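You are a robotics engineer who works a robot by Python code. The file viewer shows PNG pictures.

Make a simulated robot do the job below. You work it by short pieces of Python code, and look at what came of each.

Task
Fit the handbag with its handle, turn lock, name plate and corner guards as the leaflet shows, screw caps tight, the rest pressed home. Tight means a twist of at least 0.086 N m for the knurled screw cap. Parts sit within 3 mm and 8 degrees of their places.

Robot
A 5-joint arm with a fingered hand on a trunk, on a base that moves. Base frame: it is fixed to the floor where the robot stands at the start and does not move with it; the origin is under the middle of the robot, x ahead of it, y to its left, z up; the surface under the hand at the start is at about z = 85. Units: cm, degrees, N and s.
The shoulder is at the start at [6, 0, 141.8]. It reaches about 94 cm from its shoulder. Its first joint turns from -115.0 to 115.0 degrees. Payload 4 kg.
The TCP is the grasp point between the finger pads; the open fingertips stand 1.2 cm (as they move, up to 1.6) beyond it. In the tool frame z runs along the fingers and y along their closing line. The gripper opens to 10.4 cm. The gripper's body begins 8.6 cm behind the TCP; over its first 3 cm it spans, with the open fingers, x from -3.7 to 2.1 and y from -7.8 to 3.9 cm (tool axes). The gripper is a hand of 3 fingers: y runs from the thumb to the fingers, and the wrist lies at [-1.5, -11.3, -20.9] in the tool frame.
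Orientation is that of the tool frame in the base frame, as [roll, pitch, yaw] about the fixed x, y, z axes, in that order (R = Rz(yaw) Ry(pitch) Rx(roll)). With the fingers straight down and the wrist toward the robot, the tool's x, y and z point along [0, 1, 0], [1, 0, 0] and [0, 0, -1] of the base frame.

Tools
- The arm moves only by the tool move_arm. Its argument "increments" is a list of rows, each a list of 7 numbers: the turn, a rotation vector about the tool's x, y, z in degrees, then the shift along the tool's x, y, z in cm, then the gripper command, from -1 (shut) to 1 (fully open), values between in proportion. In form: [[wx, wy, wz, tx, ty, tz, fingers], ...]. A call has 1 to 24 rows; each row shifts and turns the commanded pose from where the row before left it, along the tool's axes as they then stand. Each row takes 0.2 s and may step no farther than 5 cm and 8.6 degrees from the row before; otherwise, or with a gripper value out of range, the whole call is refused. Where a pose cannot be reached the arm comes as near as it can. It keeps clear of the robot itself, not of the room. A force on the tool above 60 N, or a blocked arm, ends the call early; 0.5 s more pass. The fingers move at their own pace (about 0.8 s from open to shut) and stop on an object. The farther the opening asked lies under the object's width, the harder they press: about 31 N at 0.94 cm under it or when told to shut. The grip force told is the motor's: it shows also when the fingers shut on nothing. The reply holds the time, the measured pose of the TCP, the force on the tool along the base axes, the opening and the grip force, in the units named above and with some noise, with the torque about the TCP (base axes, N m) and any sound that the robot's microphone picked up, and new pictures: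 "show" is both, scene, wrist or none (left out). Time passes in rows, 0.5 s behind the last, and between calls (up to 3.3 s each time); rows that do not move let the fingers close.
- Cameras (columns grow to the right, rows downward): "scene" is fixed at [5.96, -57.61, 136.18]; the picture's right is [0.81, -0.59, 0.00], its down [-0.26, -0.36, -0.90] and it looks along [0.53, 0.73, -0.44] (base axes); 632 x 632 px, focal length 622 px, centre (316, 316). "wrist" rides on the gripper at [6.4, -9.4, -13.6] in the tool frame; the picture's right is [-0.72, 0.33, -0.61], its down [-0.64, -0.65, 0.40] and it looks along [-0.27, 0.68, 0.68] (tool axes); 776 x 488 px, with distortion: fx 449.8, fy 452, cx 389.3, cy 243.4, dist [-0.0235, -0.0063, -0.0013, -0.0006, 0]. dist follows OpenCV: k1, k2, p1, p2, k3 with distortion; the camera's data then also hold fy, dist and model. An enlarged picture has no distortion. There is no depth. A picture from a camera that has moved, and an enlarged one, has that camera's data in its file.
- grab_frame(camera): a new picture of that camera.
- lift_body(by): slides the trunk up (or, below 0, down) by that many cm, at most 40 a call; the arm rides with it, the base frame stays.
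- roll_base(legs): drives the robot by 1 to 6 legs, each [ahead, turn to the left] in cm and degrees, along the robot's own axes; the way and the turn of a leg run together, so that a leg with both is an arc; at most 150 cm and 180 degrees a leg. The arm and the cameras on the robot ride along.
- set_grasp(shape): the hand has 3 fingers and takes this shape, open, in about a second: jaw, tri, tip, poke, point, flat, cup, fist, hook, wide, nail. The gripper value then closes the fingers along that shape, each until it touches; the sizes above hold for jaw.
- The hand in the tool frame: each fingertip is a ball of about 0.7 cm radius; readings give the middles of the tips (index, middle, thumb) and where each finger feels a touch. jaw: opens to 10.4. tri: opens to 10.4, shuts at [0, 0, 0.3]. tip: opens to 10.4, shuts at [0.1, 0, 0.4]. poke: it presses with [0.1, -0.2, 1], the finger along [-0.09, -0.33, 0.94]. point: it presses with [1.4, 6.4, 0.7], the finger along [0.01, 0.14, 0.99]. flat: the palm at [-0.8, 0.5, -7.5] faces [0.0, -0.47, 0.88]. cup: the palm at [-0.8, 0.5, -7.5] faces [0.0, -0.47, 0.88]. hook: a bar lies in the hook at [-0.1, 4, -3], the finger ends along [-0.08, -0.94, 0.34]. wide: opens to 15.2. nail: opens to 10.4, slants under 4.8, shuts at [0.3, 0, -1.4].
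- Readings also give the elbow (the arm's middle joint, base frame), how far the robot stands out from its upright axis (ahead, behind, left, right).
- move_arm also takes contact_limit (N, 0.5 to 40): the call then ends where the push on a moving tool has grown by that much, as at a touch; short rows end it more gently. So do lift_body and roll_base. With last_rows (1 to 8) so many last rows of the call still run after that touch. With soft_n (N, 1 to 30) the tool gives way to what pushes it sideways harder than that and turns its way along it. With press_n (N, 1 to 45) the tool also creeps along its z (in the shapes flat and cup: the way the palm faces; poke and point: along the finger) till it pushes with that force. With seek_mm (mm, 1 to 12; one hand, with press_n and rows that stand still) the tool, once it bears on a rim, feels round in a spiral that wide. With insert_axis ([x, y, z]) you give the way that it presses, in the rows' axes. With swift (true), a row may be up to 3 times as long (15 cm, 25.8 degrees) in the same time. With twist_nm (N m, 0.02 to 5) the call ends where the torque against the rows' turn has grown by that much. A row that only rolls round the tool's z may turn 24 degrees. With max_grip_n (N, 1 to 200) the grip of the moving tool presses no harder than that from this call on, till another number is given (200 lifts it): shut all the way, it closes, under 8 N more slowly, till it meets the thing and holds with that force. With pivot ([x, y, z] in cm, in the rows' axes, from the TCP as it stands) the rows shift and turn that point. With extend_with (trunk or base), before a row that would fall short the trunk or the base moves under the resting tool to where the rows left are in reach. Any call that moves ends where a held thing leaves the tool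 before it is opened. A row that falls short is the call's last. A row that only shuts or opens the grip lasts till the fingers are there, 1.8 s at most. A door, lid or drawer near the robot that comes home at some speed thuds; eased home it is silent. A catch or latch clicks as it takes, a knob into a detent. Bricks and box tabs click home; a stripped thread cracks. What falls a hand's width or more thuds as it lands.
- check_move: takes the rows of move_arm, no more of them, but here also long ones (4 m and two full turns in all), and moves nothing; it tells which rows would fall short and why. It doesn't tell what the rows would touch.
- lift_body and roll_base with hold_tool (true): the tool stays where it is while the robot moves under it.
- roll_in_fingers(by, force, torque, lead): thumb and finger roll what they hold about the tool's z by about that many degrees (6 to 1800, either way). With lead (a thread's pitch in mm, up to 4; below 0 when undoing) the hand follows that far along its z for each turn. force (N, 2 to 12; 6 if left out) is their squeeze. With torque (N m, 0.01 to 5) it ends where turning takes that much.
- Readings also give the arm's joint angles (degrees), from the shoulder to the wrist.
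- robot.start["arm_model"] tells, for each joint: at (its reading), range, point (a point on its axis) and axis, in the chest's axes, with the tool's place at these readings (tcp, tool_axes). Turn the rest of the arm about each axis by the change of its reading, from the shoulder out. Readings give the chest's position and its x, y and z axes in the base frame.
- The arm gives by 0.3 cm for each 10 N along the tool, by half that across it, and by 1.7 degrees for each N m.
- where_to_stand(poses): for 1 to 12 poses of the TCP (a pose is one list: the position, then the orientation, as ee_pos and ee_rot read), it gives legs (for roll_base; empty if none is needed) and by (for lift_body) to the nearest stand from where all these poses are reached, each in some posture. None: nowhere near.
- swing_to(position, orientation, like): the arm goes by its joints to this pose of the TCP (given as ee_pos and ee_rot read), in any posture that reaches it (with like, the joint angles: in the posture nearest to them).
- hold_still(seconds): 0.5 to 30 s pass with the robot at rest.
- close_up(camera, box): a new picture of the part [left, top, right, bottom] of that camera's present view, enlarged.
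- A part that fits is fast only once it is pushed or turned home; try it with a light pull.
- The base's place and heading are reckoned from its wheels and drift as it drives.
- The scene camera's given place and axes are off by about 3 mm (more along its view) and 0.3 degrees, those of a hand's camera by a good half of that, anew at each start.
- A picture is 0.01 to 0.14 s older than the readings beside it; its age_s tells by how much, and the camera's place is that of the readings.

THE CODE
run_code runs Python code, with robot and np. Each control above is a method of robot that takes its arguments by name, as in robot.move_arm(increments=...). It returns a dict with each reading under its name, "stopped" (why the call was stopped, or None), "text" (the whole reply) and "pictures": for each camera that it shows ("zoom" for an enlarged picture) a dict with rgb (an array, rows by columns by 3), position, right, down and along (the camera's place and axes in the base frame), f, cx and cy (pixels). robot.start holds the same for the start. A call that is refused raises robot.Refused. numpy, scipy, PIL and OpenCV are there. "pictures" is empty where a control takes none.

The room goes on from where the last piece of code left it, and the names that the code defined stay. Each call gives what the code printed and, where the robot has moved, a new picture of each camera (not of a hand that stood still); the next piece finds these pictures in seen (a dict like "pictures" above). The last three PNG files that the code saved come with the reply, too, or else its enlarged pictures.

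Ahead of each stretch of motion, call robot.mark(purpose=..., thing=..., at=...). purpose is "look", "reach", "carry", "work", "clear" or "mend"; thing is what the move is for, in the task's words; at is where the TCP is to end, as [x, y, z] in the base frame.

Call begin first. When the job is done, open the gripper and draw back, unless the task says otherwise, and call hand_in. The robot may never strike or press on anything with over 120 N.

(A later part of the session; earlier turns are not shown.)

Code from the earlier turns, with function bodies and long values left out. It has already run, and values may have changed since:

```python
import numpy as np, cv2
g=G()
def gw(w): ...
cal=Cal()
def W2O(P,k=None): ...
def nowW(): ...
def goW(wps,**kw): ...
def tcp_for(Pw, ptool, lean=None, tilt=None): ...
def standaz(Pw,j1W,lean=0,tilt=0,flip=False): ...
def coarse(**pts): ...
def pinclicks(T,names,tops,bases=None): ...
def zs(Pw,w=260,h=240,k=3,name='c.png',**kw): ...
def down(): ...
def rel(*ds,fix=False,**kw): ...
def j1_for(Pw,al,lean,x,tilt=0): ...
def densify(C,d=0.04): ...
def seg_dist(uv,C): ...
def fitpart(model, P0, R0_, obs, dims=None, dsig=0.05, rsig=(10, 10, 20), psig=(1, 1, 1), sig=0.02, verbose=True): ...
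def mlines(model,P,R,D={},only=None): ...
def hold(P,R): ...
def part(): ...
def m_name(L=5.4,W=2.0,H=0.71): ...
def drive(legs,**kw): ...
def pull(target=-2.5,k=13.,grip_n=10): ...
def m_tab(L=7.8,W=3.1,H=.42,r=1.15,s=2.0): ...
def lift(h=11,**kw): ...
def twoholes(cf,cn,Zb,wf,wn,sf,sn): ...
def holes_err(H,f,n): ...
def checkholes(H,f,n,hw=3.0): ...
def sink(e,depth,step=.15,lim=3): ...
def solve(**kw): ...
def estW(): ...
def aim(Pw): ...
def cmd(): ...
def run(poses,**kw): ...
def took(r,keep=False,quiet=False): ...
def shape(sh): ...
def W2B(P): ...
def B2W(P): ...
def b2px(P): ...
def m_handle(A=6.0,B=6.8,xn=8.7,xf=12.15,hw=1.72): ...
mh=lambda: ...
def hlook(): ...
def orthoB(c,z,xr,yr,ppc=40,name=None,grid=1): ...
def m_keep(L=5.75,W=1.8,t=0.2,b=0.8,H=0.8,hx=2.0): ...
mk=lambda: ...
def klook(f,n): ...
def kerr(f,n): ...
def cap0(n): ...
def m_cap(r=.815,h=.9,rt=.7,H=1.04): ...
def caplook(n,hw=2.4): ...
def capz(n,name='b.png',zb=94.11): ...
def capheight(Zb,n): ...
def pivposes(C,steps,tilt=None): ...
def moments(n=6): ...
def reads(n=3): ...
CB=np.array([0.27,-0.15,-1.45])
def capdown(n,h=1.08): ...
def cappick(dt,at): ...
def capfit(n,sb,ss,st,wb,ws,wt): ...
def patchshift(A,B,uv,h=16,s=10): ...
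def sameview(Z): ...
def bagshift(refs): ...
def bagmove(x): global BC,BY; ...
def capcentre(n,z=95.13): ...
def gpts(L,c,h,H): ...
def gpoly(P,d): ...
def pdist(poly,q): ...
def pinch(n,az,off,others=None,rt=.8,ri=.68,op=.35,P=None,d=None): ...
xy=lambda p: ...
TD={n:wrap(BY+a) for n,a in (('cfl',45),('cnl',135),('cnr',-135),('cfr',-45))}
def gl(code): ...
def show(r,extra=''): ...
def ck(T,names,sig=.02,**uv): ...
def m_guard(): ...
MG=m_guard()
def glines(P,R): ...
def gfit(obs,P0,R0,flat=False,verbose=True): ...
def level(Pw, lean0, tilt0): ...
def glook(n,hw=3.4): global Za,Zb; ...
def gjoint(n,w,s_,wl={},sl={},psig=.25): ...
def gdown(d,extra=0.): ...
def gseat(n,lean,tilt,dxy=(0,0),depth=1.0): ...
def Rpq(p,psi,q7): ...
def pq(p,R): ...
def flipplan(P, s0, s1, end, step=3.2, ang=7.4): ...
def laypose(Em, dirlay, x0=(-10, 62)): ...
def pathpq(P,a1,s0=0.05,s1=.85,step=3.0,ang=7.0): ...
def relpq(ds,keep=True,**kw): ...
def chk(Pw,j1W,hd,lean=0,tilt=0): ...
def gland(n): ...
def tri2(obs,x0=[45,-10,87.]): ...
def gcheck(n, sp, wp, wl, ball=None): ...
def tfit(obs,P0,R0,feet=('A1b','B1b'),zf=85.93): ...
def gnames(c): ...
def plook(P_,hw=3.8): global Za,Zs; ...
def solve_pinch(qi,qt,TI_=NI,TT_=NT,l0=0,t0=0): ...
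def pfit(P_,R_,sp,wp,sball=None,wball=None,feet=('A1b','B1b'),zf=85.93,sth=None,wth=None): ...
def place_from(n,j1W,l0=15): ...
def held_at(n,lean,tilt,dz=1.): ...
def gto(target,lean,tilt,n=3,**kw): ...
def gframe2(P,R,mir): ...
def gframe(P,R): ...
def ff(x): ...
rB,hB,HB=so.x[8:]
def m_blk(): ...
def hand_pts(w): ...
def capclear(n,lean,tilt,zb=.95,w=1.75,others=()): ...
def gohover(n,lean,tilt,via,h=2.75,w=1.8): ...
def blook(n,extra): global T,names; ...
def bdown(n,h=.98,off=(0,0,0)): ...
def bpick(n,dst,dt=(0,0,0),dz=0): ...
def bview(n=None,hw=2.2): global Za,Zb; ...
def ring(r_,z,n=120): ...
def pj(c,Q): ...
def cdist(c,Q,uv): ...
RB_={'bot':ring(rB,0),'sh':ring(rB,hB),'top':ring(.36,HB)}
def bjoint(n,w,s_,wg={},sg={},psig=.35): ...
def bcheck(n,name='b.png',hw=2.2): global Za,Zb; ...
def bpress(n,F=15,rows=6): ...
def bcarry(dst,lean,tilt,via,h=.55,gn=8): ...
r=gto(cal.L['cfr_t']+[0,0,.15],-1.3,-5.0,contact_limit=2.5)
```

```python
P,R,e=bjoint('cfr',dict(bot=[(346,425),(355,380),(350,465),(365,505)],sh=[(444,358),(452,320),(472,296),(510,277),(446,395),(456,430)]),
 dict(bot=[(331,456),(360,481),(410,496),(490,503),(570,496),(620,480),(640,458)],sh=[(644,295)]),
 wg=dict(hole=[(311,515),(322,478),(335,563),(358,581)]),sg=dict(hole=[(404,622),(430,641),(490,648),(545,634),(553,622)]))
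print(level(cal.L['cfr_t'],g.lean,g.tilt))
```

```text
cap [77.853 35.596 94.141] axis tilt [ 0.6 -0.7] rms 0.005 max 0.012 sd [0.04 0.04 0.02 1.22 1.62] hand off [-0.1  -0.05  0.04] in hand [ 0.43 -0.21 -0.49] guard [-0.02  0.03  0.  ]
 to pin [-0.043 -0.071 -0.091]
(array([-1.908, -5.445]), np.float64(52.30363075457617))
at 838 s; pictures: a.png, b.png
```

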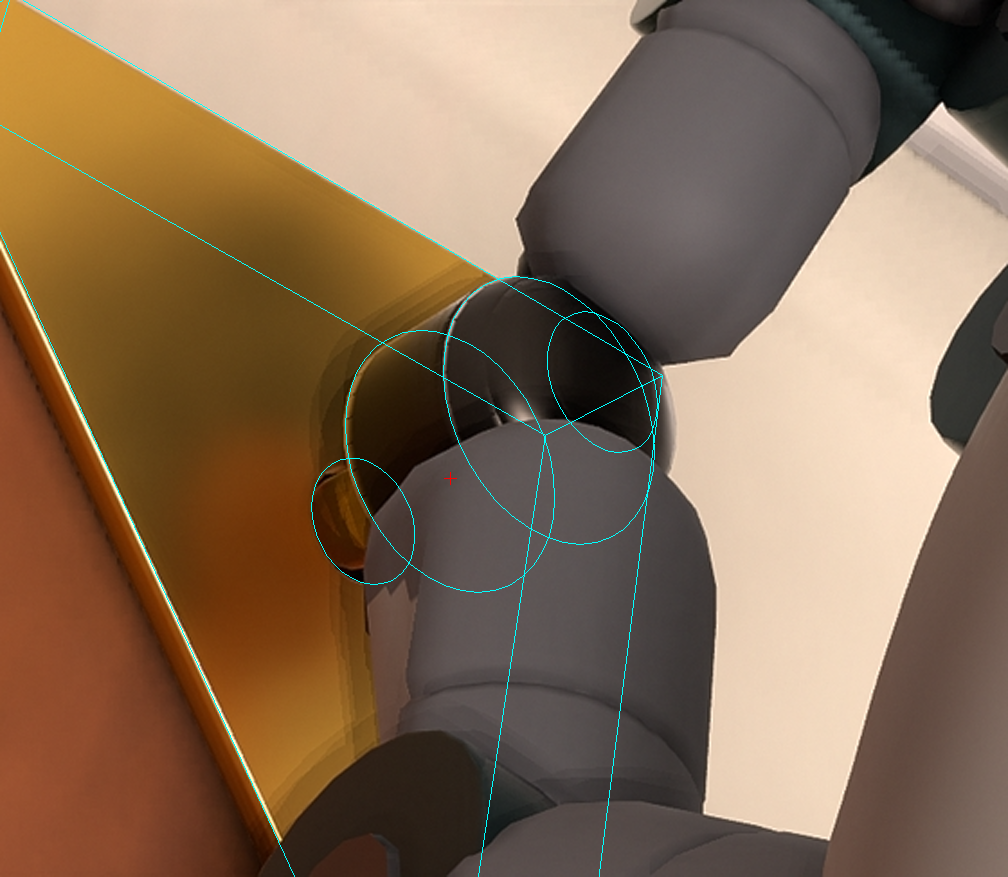

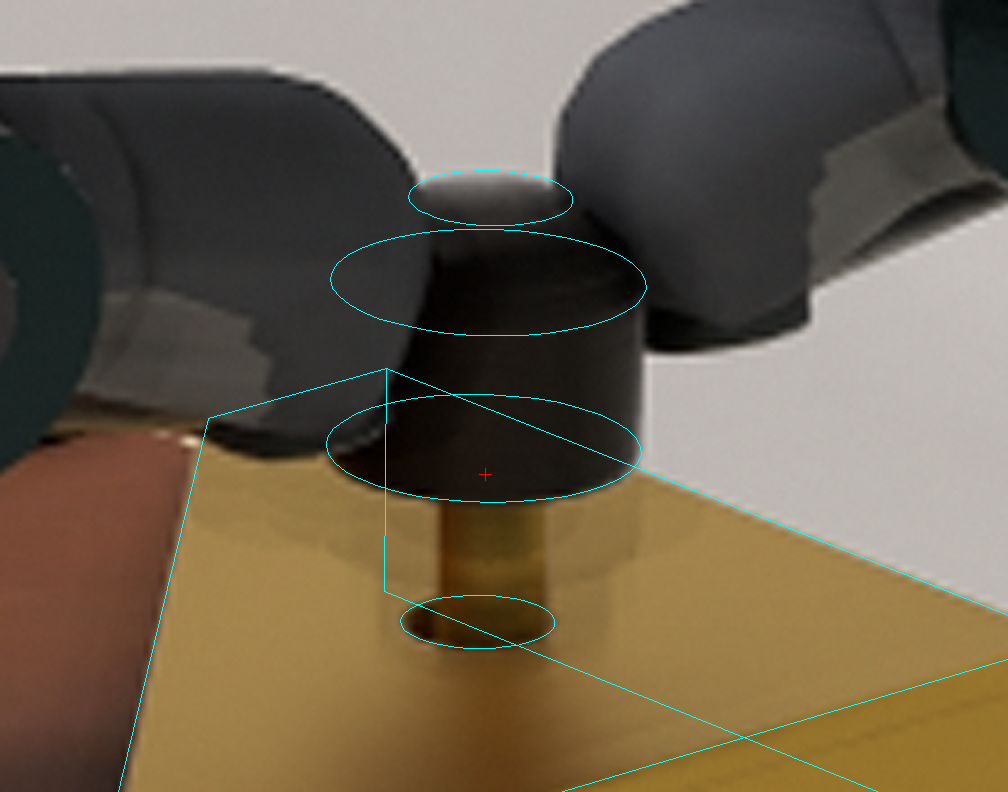

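```python
g.hoff=np.zeros(3)
r=rel([-.01,-.07,0],*[[0,0,-.13]]*7,grip=-1,max_grip_n=8,contact_limit=3); print(r['stopped'],r['fingertips'],r.get('touch')); bcheck('cfr')
```

```text
t 840.0 odo [75.11 42.06 93.21] W [78.23 35.16 93.21] azW -8.8 lean -1.3 tilt -4.8 F [0.7, -2.5, 0.2] M [0.04, 0.01, 0.01] w 0.72 gf 7.1 STOP: stopped in row 6: the force on the tool changed by as much as was asked; the commanded pose now lies on the row's line, as far along as the tool got 
    touch: [[0.33, 0.62, -0.78], -, [0.32, -0.75, -0.74]]
    joints allow a turn about the tool's z of: [0.0, 0.0]
    stopped in row 6: the force on the tool changed by as much as was asked; the commanded pose now lies on the row's line, as far along as the tool got
stopped in row 6: the force on the tool changed by as much as was asked; the commanded pose now lies on the row's line, as far along as the tool got [[0.4, 1.0, -1.37], [-0.87, -0.12, -5.82], [0.38, -1.24, -1.52]] [[0.33, 0.62, -0.78], None, [0.32, -0.75, -0.74]]
at 840 s; pictures: scene, wrist, a.png, b.png
```

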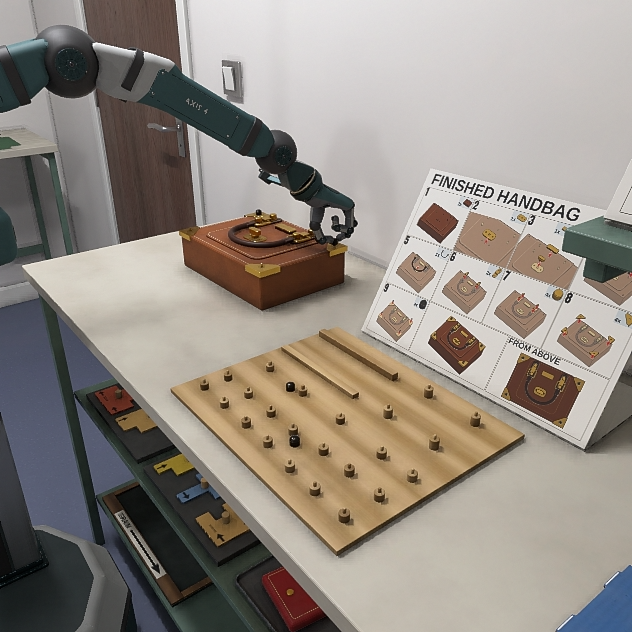

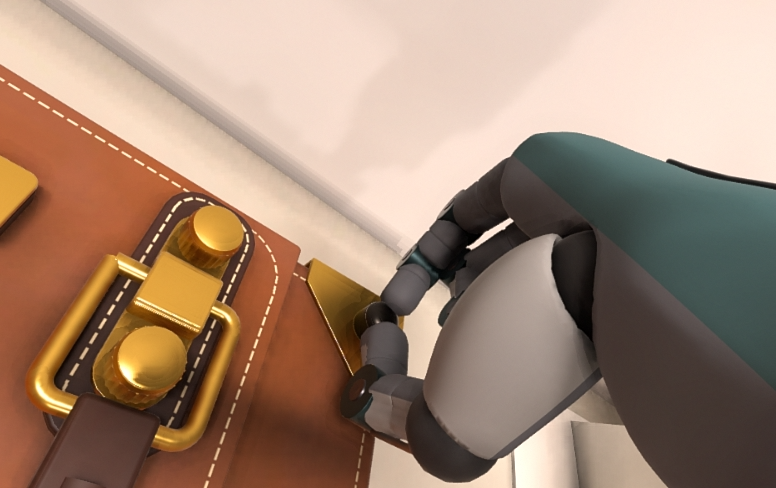

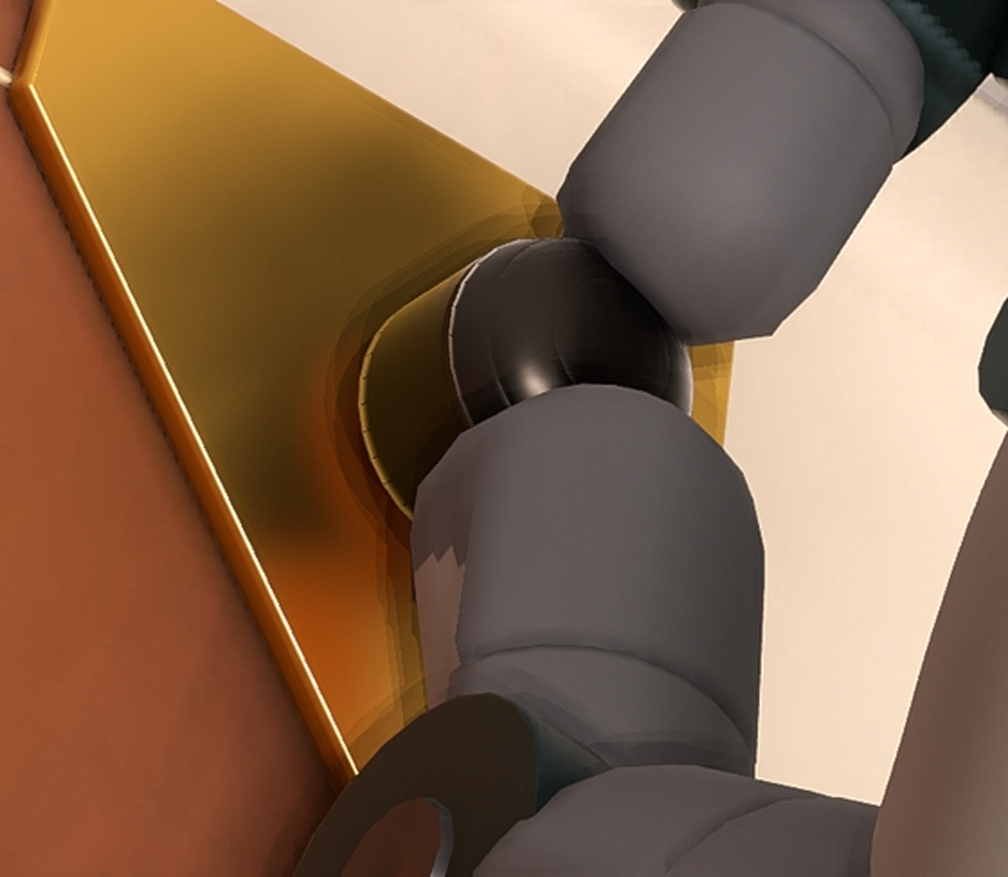

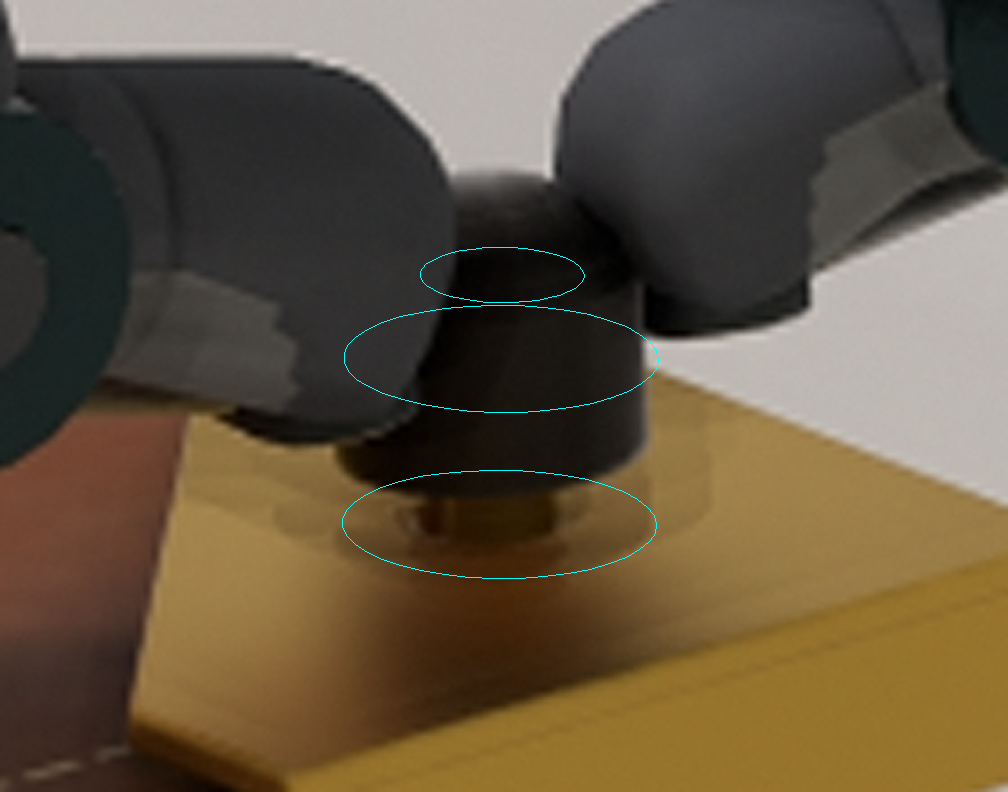

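```python
old=g.Pt.copy()
P,R,e=bjoint('cfr',dict(bot=[(361,395),(372,340),(365,440),(385,485),(408,517)],sh=[(450,340),(458,295),(480,260),(520,241),(455,385),(468,422)]),
 dict(bot=[(337,455),(360,480),(420,497),(490,501),(570,493),(625,470),(646,442)],sh=[(644,285)]),
 wg=dict(C=(734,341)),sg=dict(hole=[(415,520),(440,537),(500,543),(558,525)]),psig=.12)
print(old,g.Pt)
```

```text
cap [77.841 35.573 93.68 ] axis tilt [-1.5  1.5] rms 0.012 max 0.040 sd [0.06 0.07 0.03 1.3  1.42] hand off [-0.07 -0.04  0.01] in hand [ 0.54 -0.22 -0.4 ] guard [-0.01  0.03 -3.34]
 to pin [-0.031 -0.047  0.37 ]
[ 0.427 -0.214 -0.494] [ 0.54  -0.221 -0.4  ]
at 840 s; pictures: a.png, b.png
```

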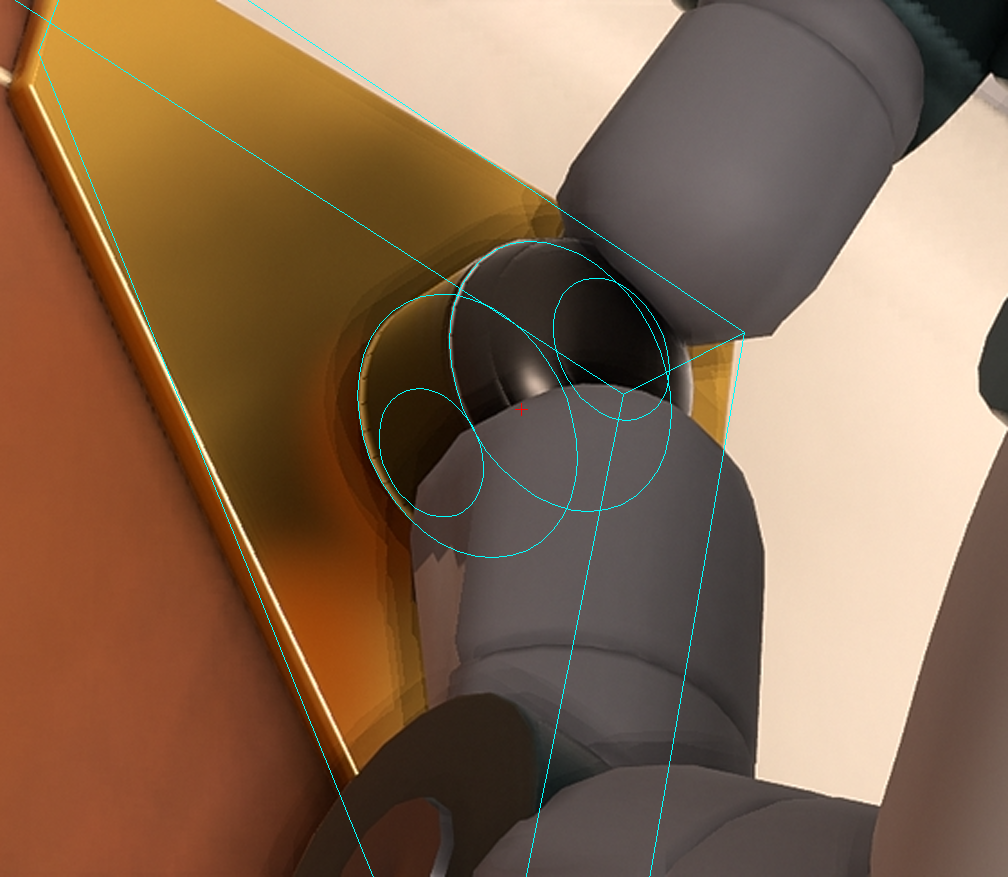

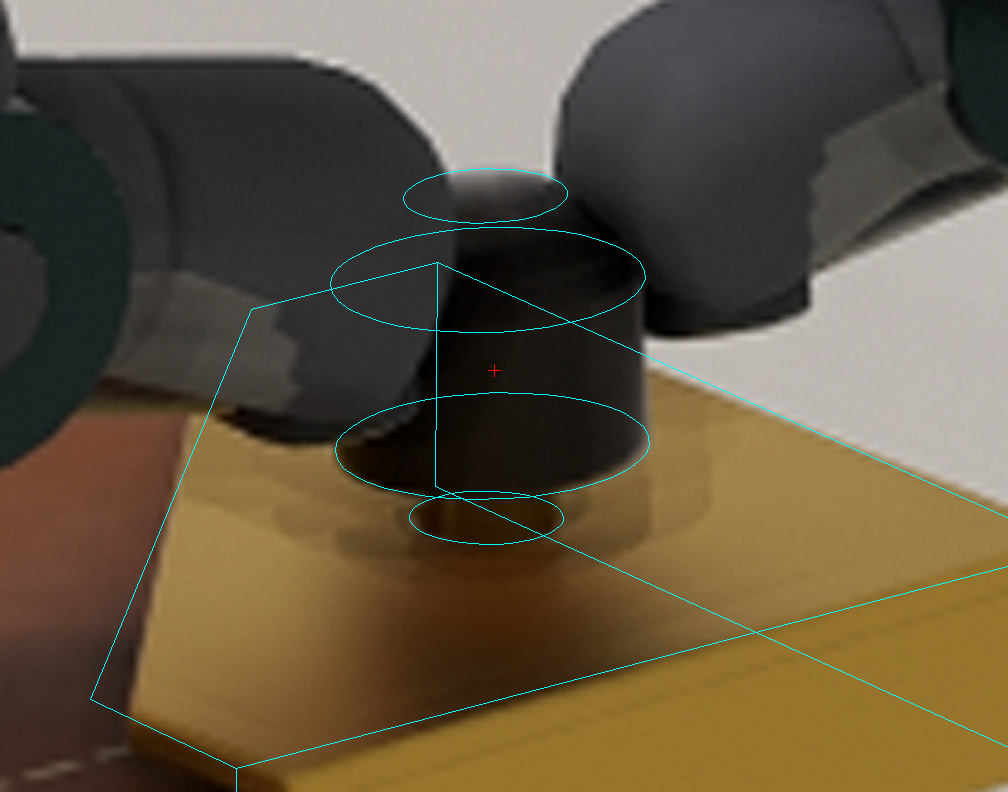

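```python
robot.mark(purpose='mend',thing='push-on cap',at=[float(v) for v in W2O(nowW()[0]+[0,.2,-.2])])
g.hoff=np.zeros(3); p,R=nowW(); d=R@np.array([.23,-.03,0])+[0,0,-.2]; print(d)
r=rel([0,0,0],d,[0,0,0],grip=[gw(1.5),gw(1.5),gw(1.5)]); print(r['fingertips'],r.get('touch')); bcheck('cfr')
```

```text
[ 0.006  0.232 -0.208]
t 841.4 odo [75.1  42.23 93.05] W [78.23 35.33 93.05] azW -8.6 lean -1.2 tilt -4.7 F [0.3, -0.8, 0.2] M [-0.02, 0.01, 0.03] w 1.54 gf 0.0  
    joints allow a turn about the tool's z of: [0.0, 0.0]
[[0.28, 1.46, -1.36], [-0.83, -0.47, -4.85], [0.23, -1.52, -1.54]] None
at 841 s; pictures: scene, wrist, a.png, b.png
```

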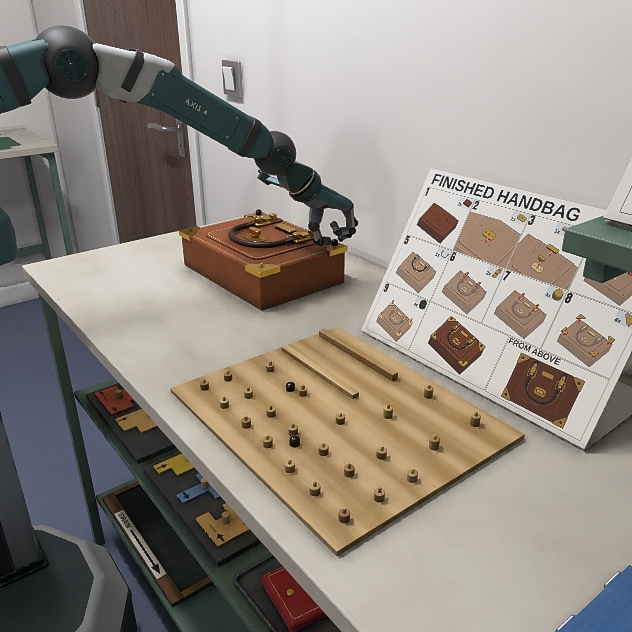

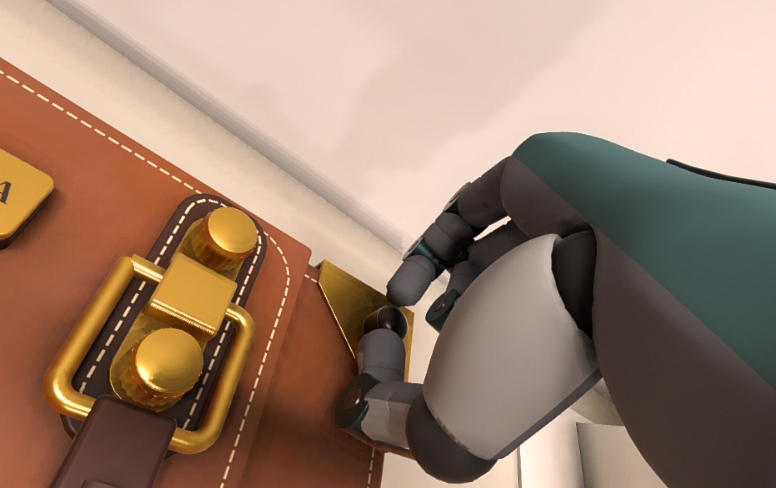

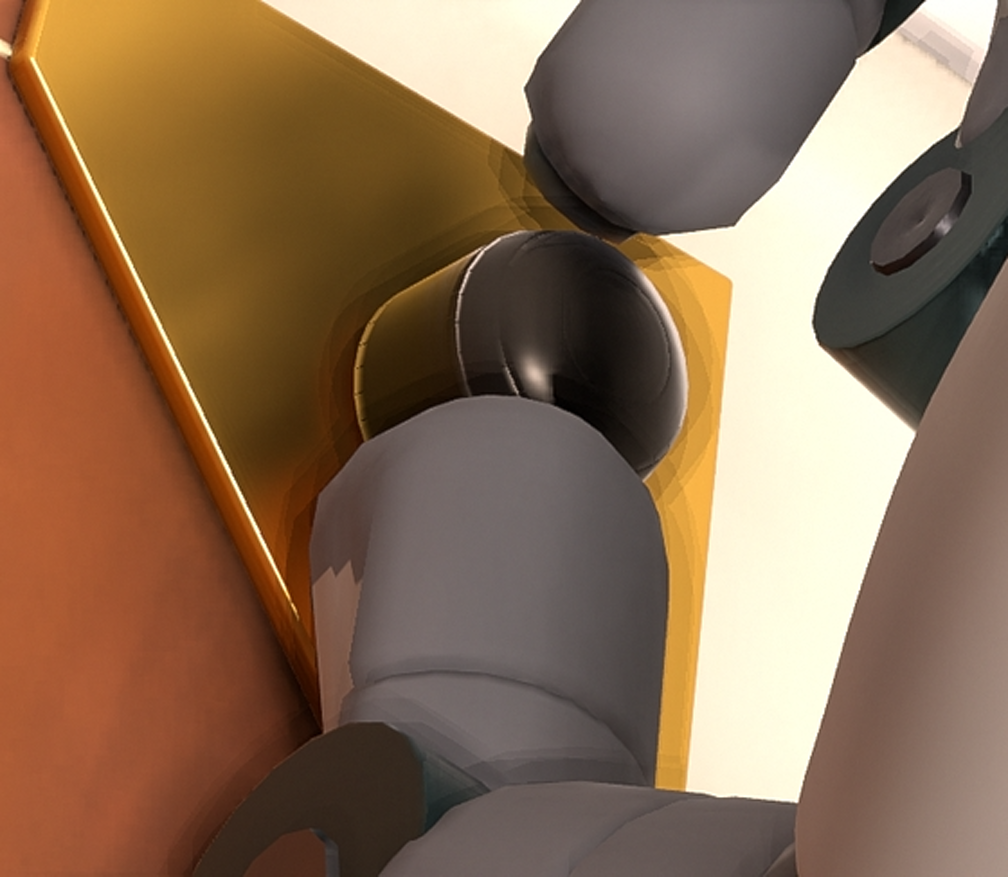

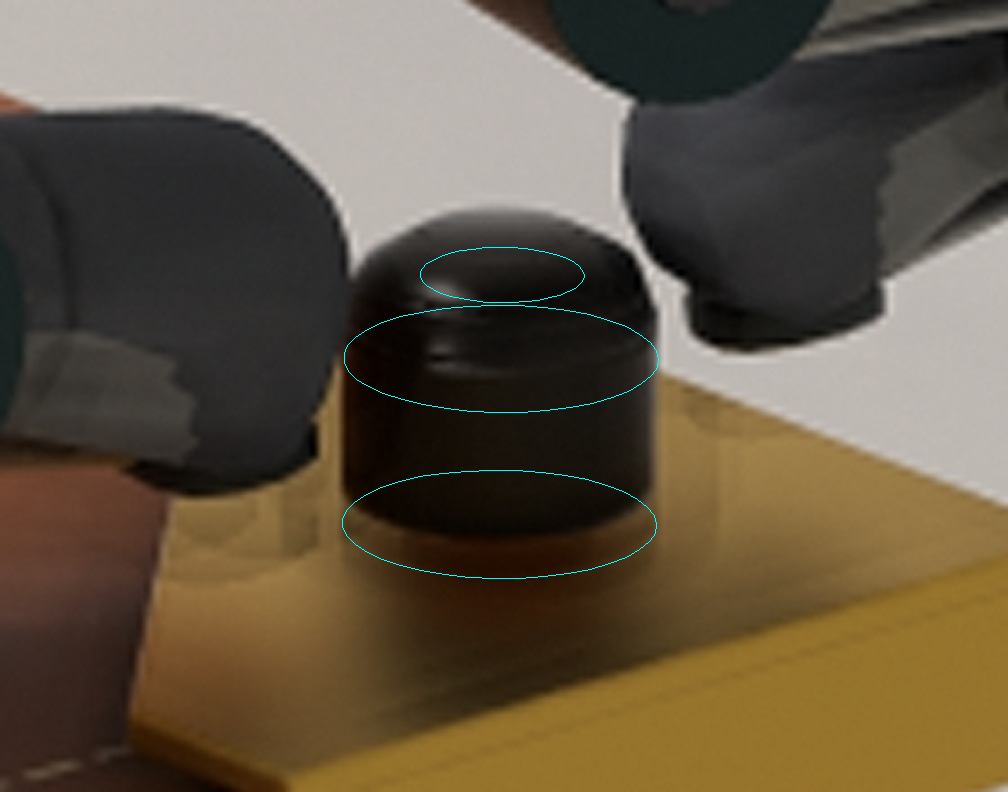

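```python
hold(cal.L['cfr_t']*[1,1,0]+[0,0,93.52],np.eye(3))
P,R,e=bjoint('cfr',dict(bot=[(355,385),(364,335),(362,430)],sh=[(456,325),(463,285),(485,250),(525,232),(458,360),(467,392)]),
 dict(bot=[(342,490),(365,518),(420,535),(500,541),(580,533),(635,512),(655,485)],sh=[(500,376),(600,365),(656,325),(345,322)]),
 wg=dict(C=(733,283)),sg=dict(),psig=.15)
```

```text
in hand [ 0.005 -0.255 -0.338] part rpy now [0. 0. 0.] tool az -8.7
cap [77.838 35.567 93.54 ] axis tilt [-0.4 -1. ] rms 0.006 max 0.015 sd [0.06 0.07 0.04 1.15 1.31] hand off [-0.15 -0.06 -0.05] in hand [ 0.13 -0.09 -0.4 ] guard [-0.    0.01  0.59]
 to pin [-0.028 -0.041  0.51 ]
at 841 s; pictures: a.png, b.png
```

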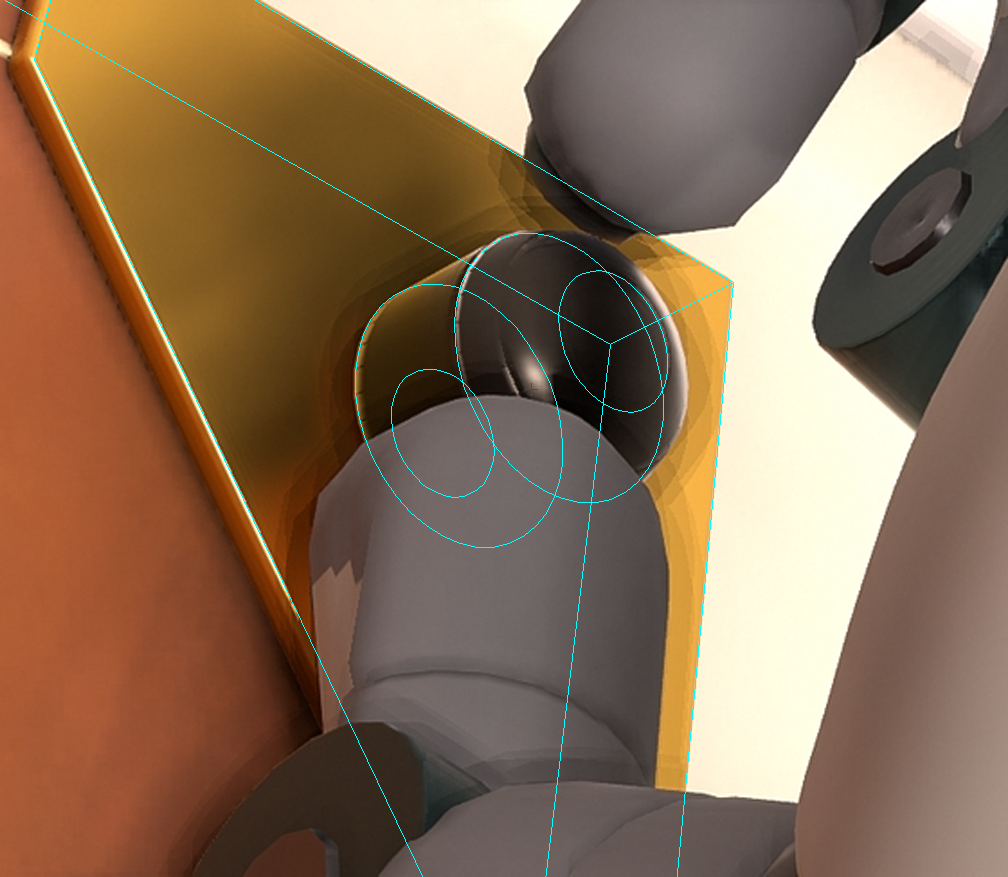

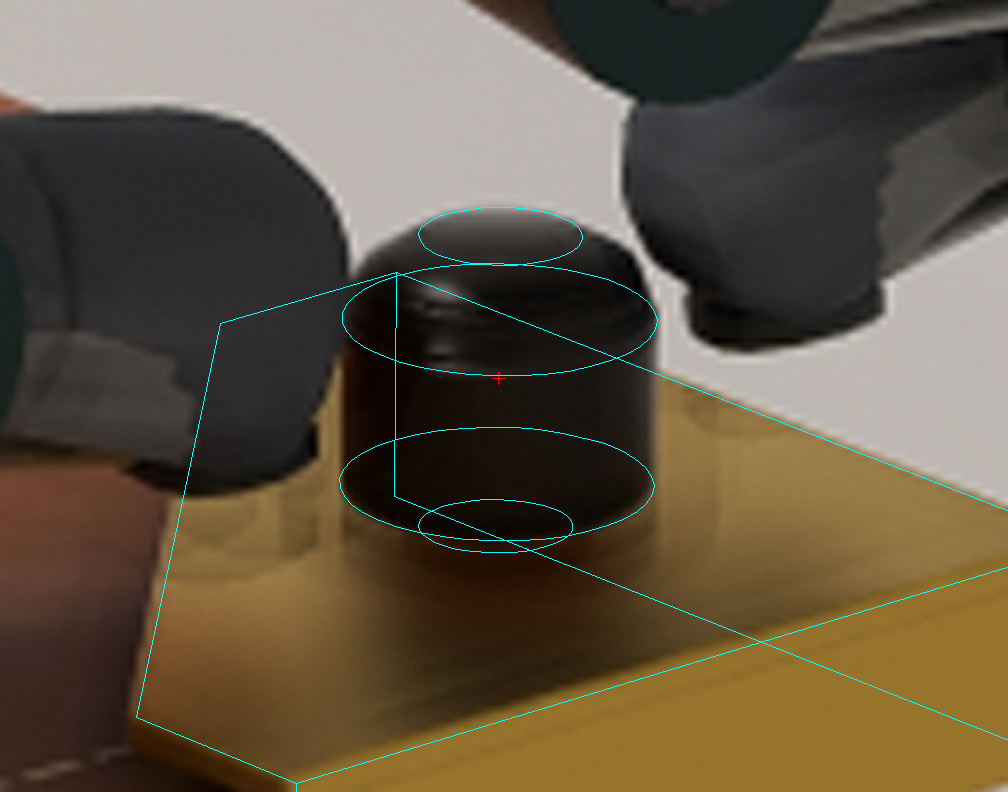

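```python
p,R=nowW(); q=g.Pt+g.Rt@[0,0,.98]; print(q, CB)
d=R@((q-CB)*[.85,.7,0])+[0,0,-.05]; print(d); g.hoff=np.zeros(3)
r=rel(d,[0,0,0],[0,0,0],[0,0,0],grip=[g.grip,-1,-1,-1],max_grip_n=8); print(r['fingertips'],r.get('touch')); bcheck('cfr')
```

```text
[ 0.088 -0.011 -1.376] [ 0.27 -0.15 -1.45]
[ 0.073 -0.168 -0.039]
t 843.1 odo [75.05 42.32 93.24] W [78.19 35.42 93.24] azW -8.7 lean -1.3 tilt -4.8 F [-0.8, -1.1, 1.9] M [0.03, 0.02, 0.04] w 0.88 gf 7.8  
    mean force: [0.02, -0.14, 0.71]
    touch: [[0.19, 0.6, -1.03], -, [0.41, -0.78, -0.98]]
    joints allow a turn about the tool's z of: [0.0, 0.0]
[[0.46, 1.03, -1.45], [-0.84, -0.37, -5.58], [0.34, -1.31, -1.46]] [[0.19, 0.6, -1.03], None, [0.41, -0.78, -0.98]]
at 843 s; pictures: scene, wrist, a.png, b.png
```

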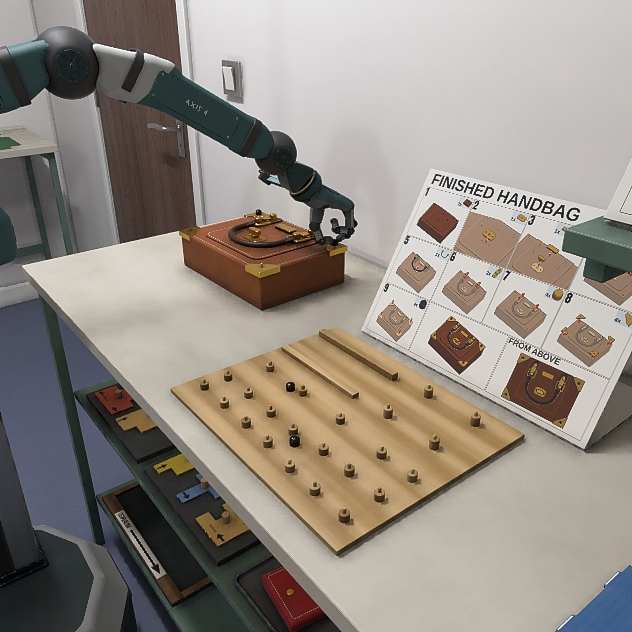

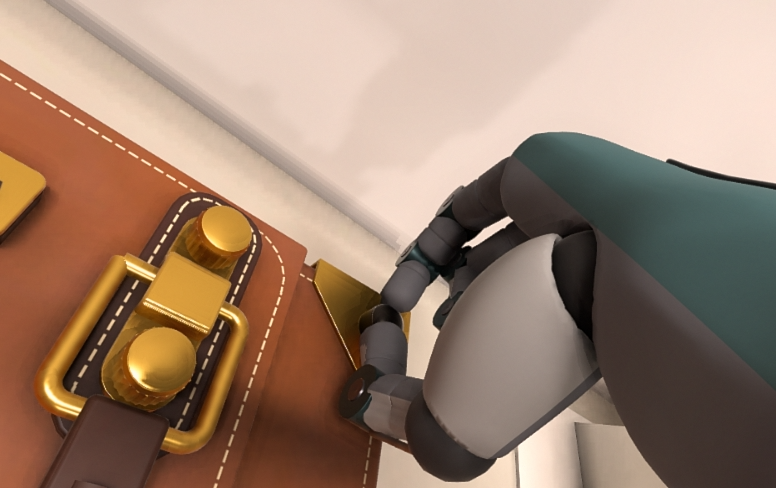

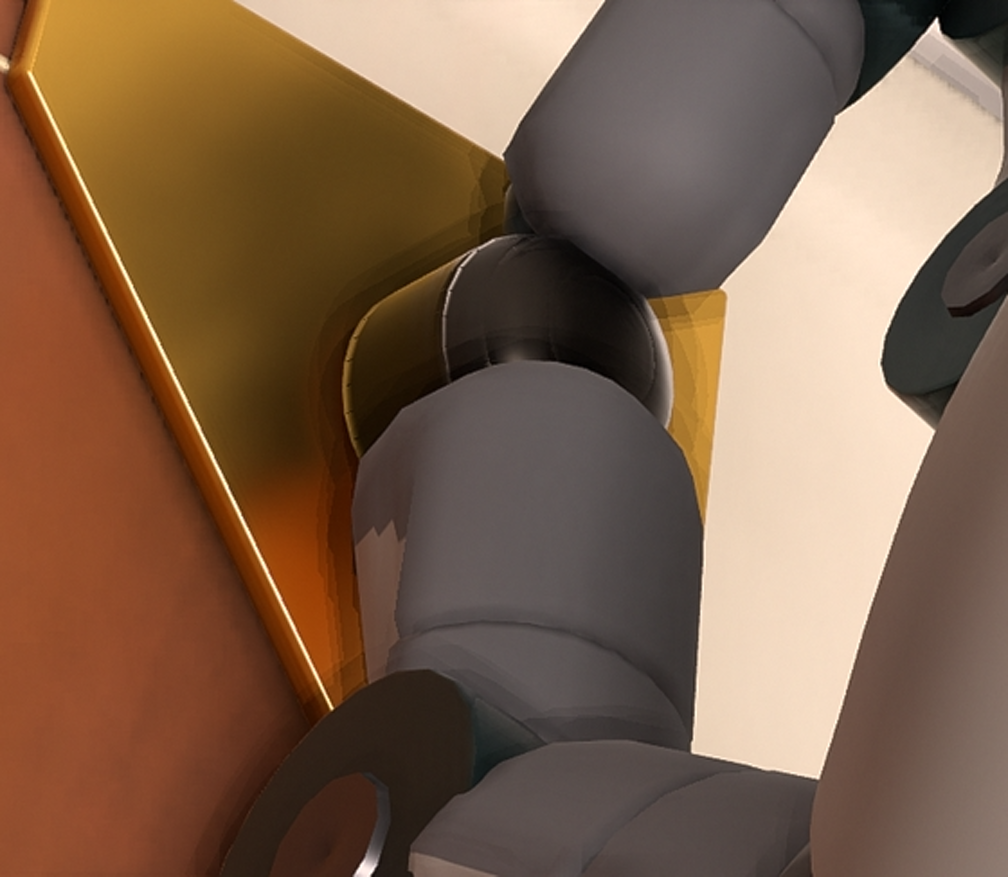

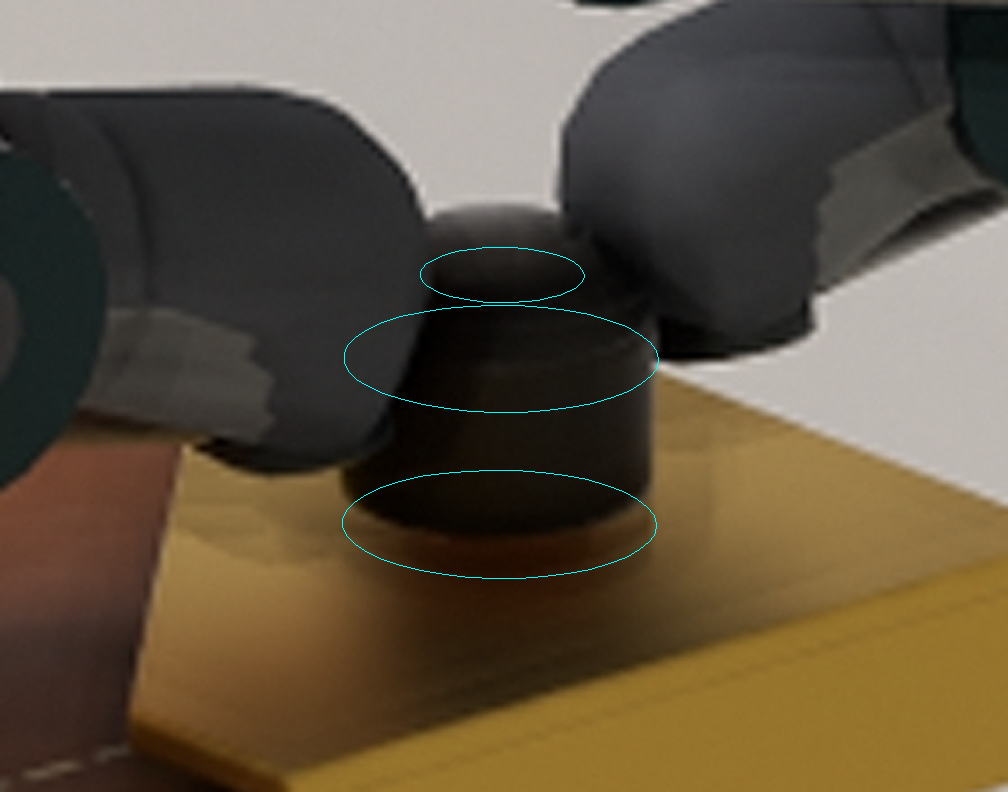

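```python
robot.mark(purpose='work',thing='push-on cap',at=[float(v) for v in W2O(nowW()[0]-[0,0,.2])])
bpress('cfr')
```

```text
t 844.4 odo [75.11 42.24 92.96] W [78.24 35.34 92.96] azW -8.8 lean -1.2 tilt -5.2 F [-1.4, -0.1, 15.4] M [0.06, 0.06, 0.02] w 0.91 gf 19.8  
    mean force: [-1.59, -0.04, 10.51]
    touch: [[0.2, 0.68, -0.85], -, [0.34, -0.79, -0.85]]
    joints allow a turn about the tool's z of: [0.0, 0.0]
    heard: snap
[[0.31, 1.1, -1.43], [-0.73, -0.31, -5.78], [0.12, -1.27, -1.59]] [[0.2, 0.68, -0.85], None, [0.34, -0.79, -0.85]]
['heard: snap']
at 844 s; pictures: scene, wrist, a.png, b.png
```

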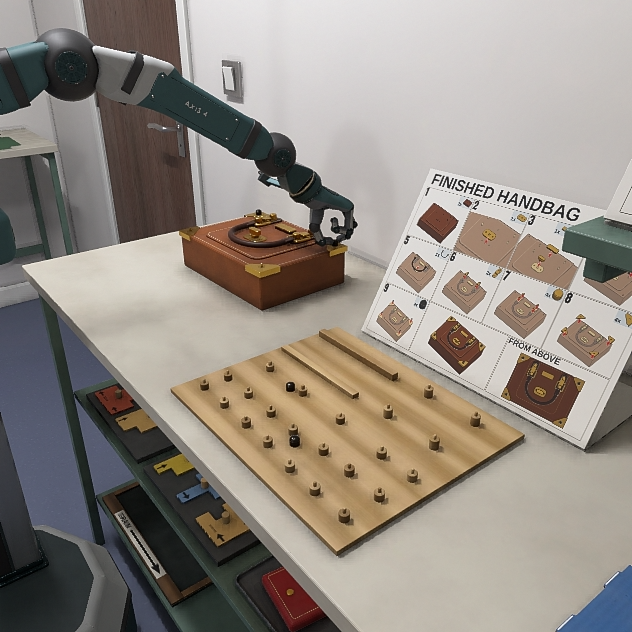

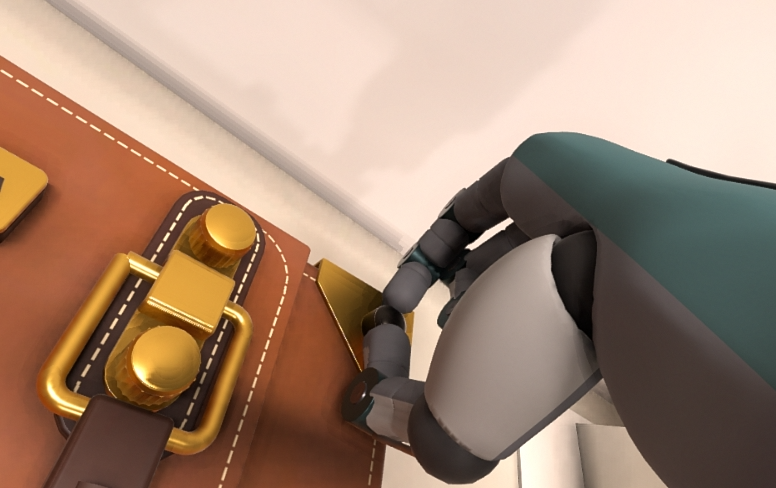

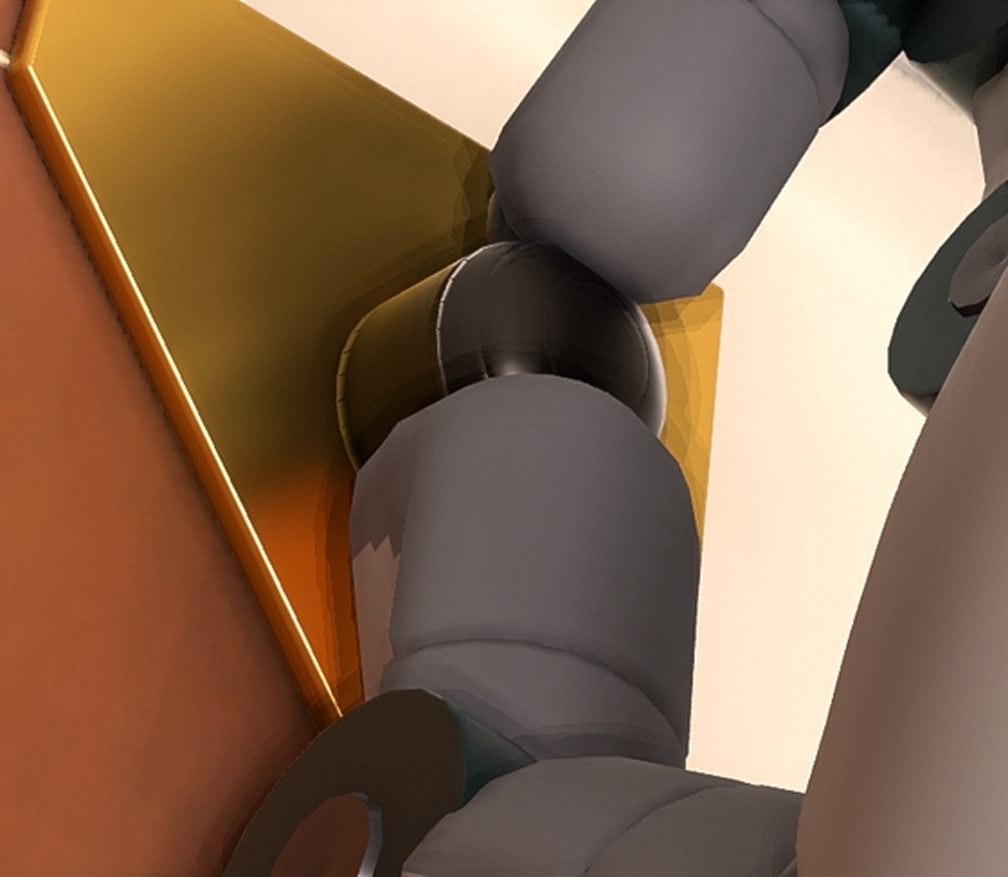

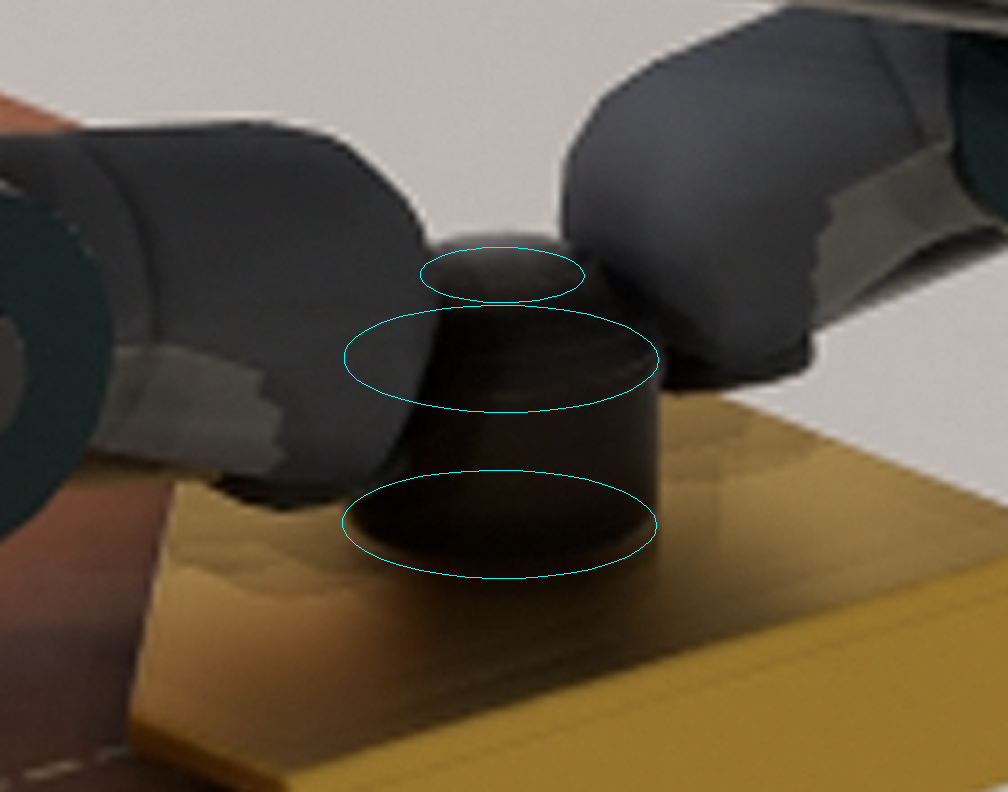

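```python
print(pull(target=-2.2,k=15.,grip_n=14)); bcheck('cfr')
```

```text
t 845.5 odo [75.02 42.27 93.16] W [78.16 35.37 93.16] azW -8.7 lean -1.3 tilt -4.5 F [0.5, 0.1, -3.6] M [0.03, 0.04, 0.02] w 0.74 gf 14.4  
    mean force: [0.71, 0.09, -2.61]
    touch: [[0.14, 0.57, -0.89], -, [0.42, -0.76, -0.8]]
    joints allow a turn about the tool's z of: [0.0, 0.0]
True
at 846 s; pictures: scene, wrist, a.png, b.png
```

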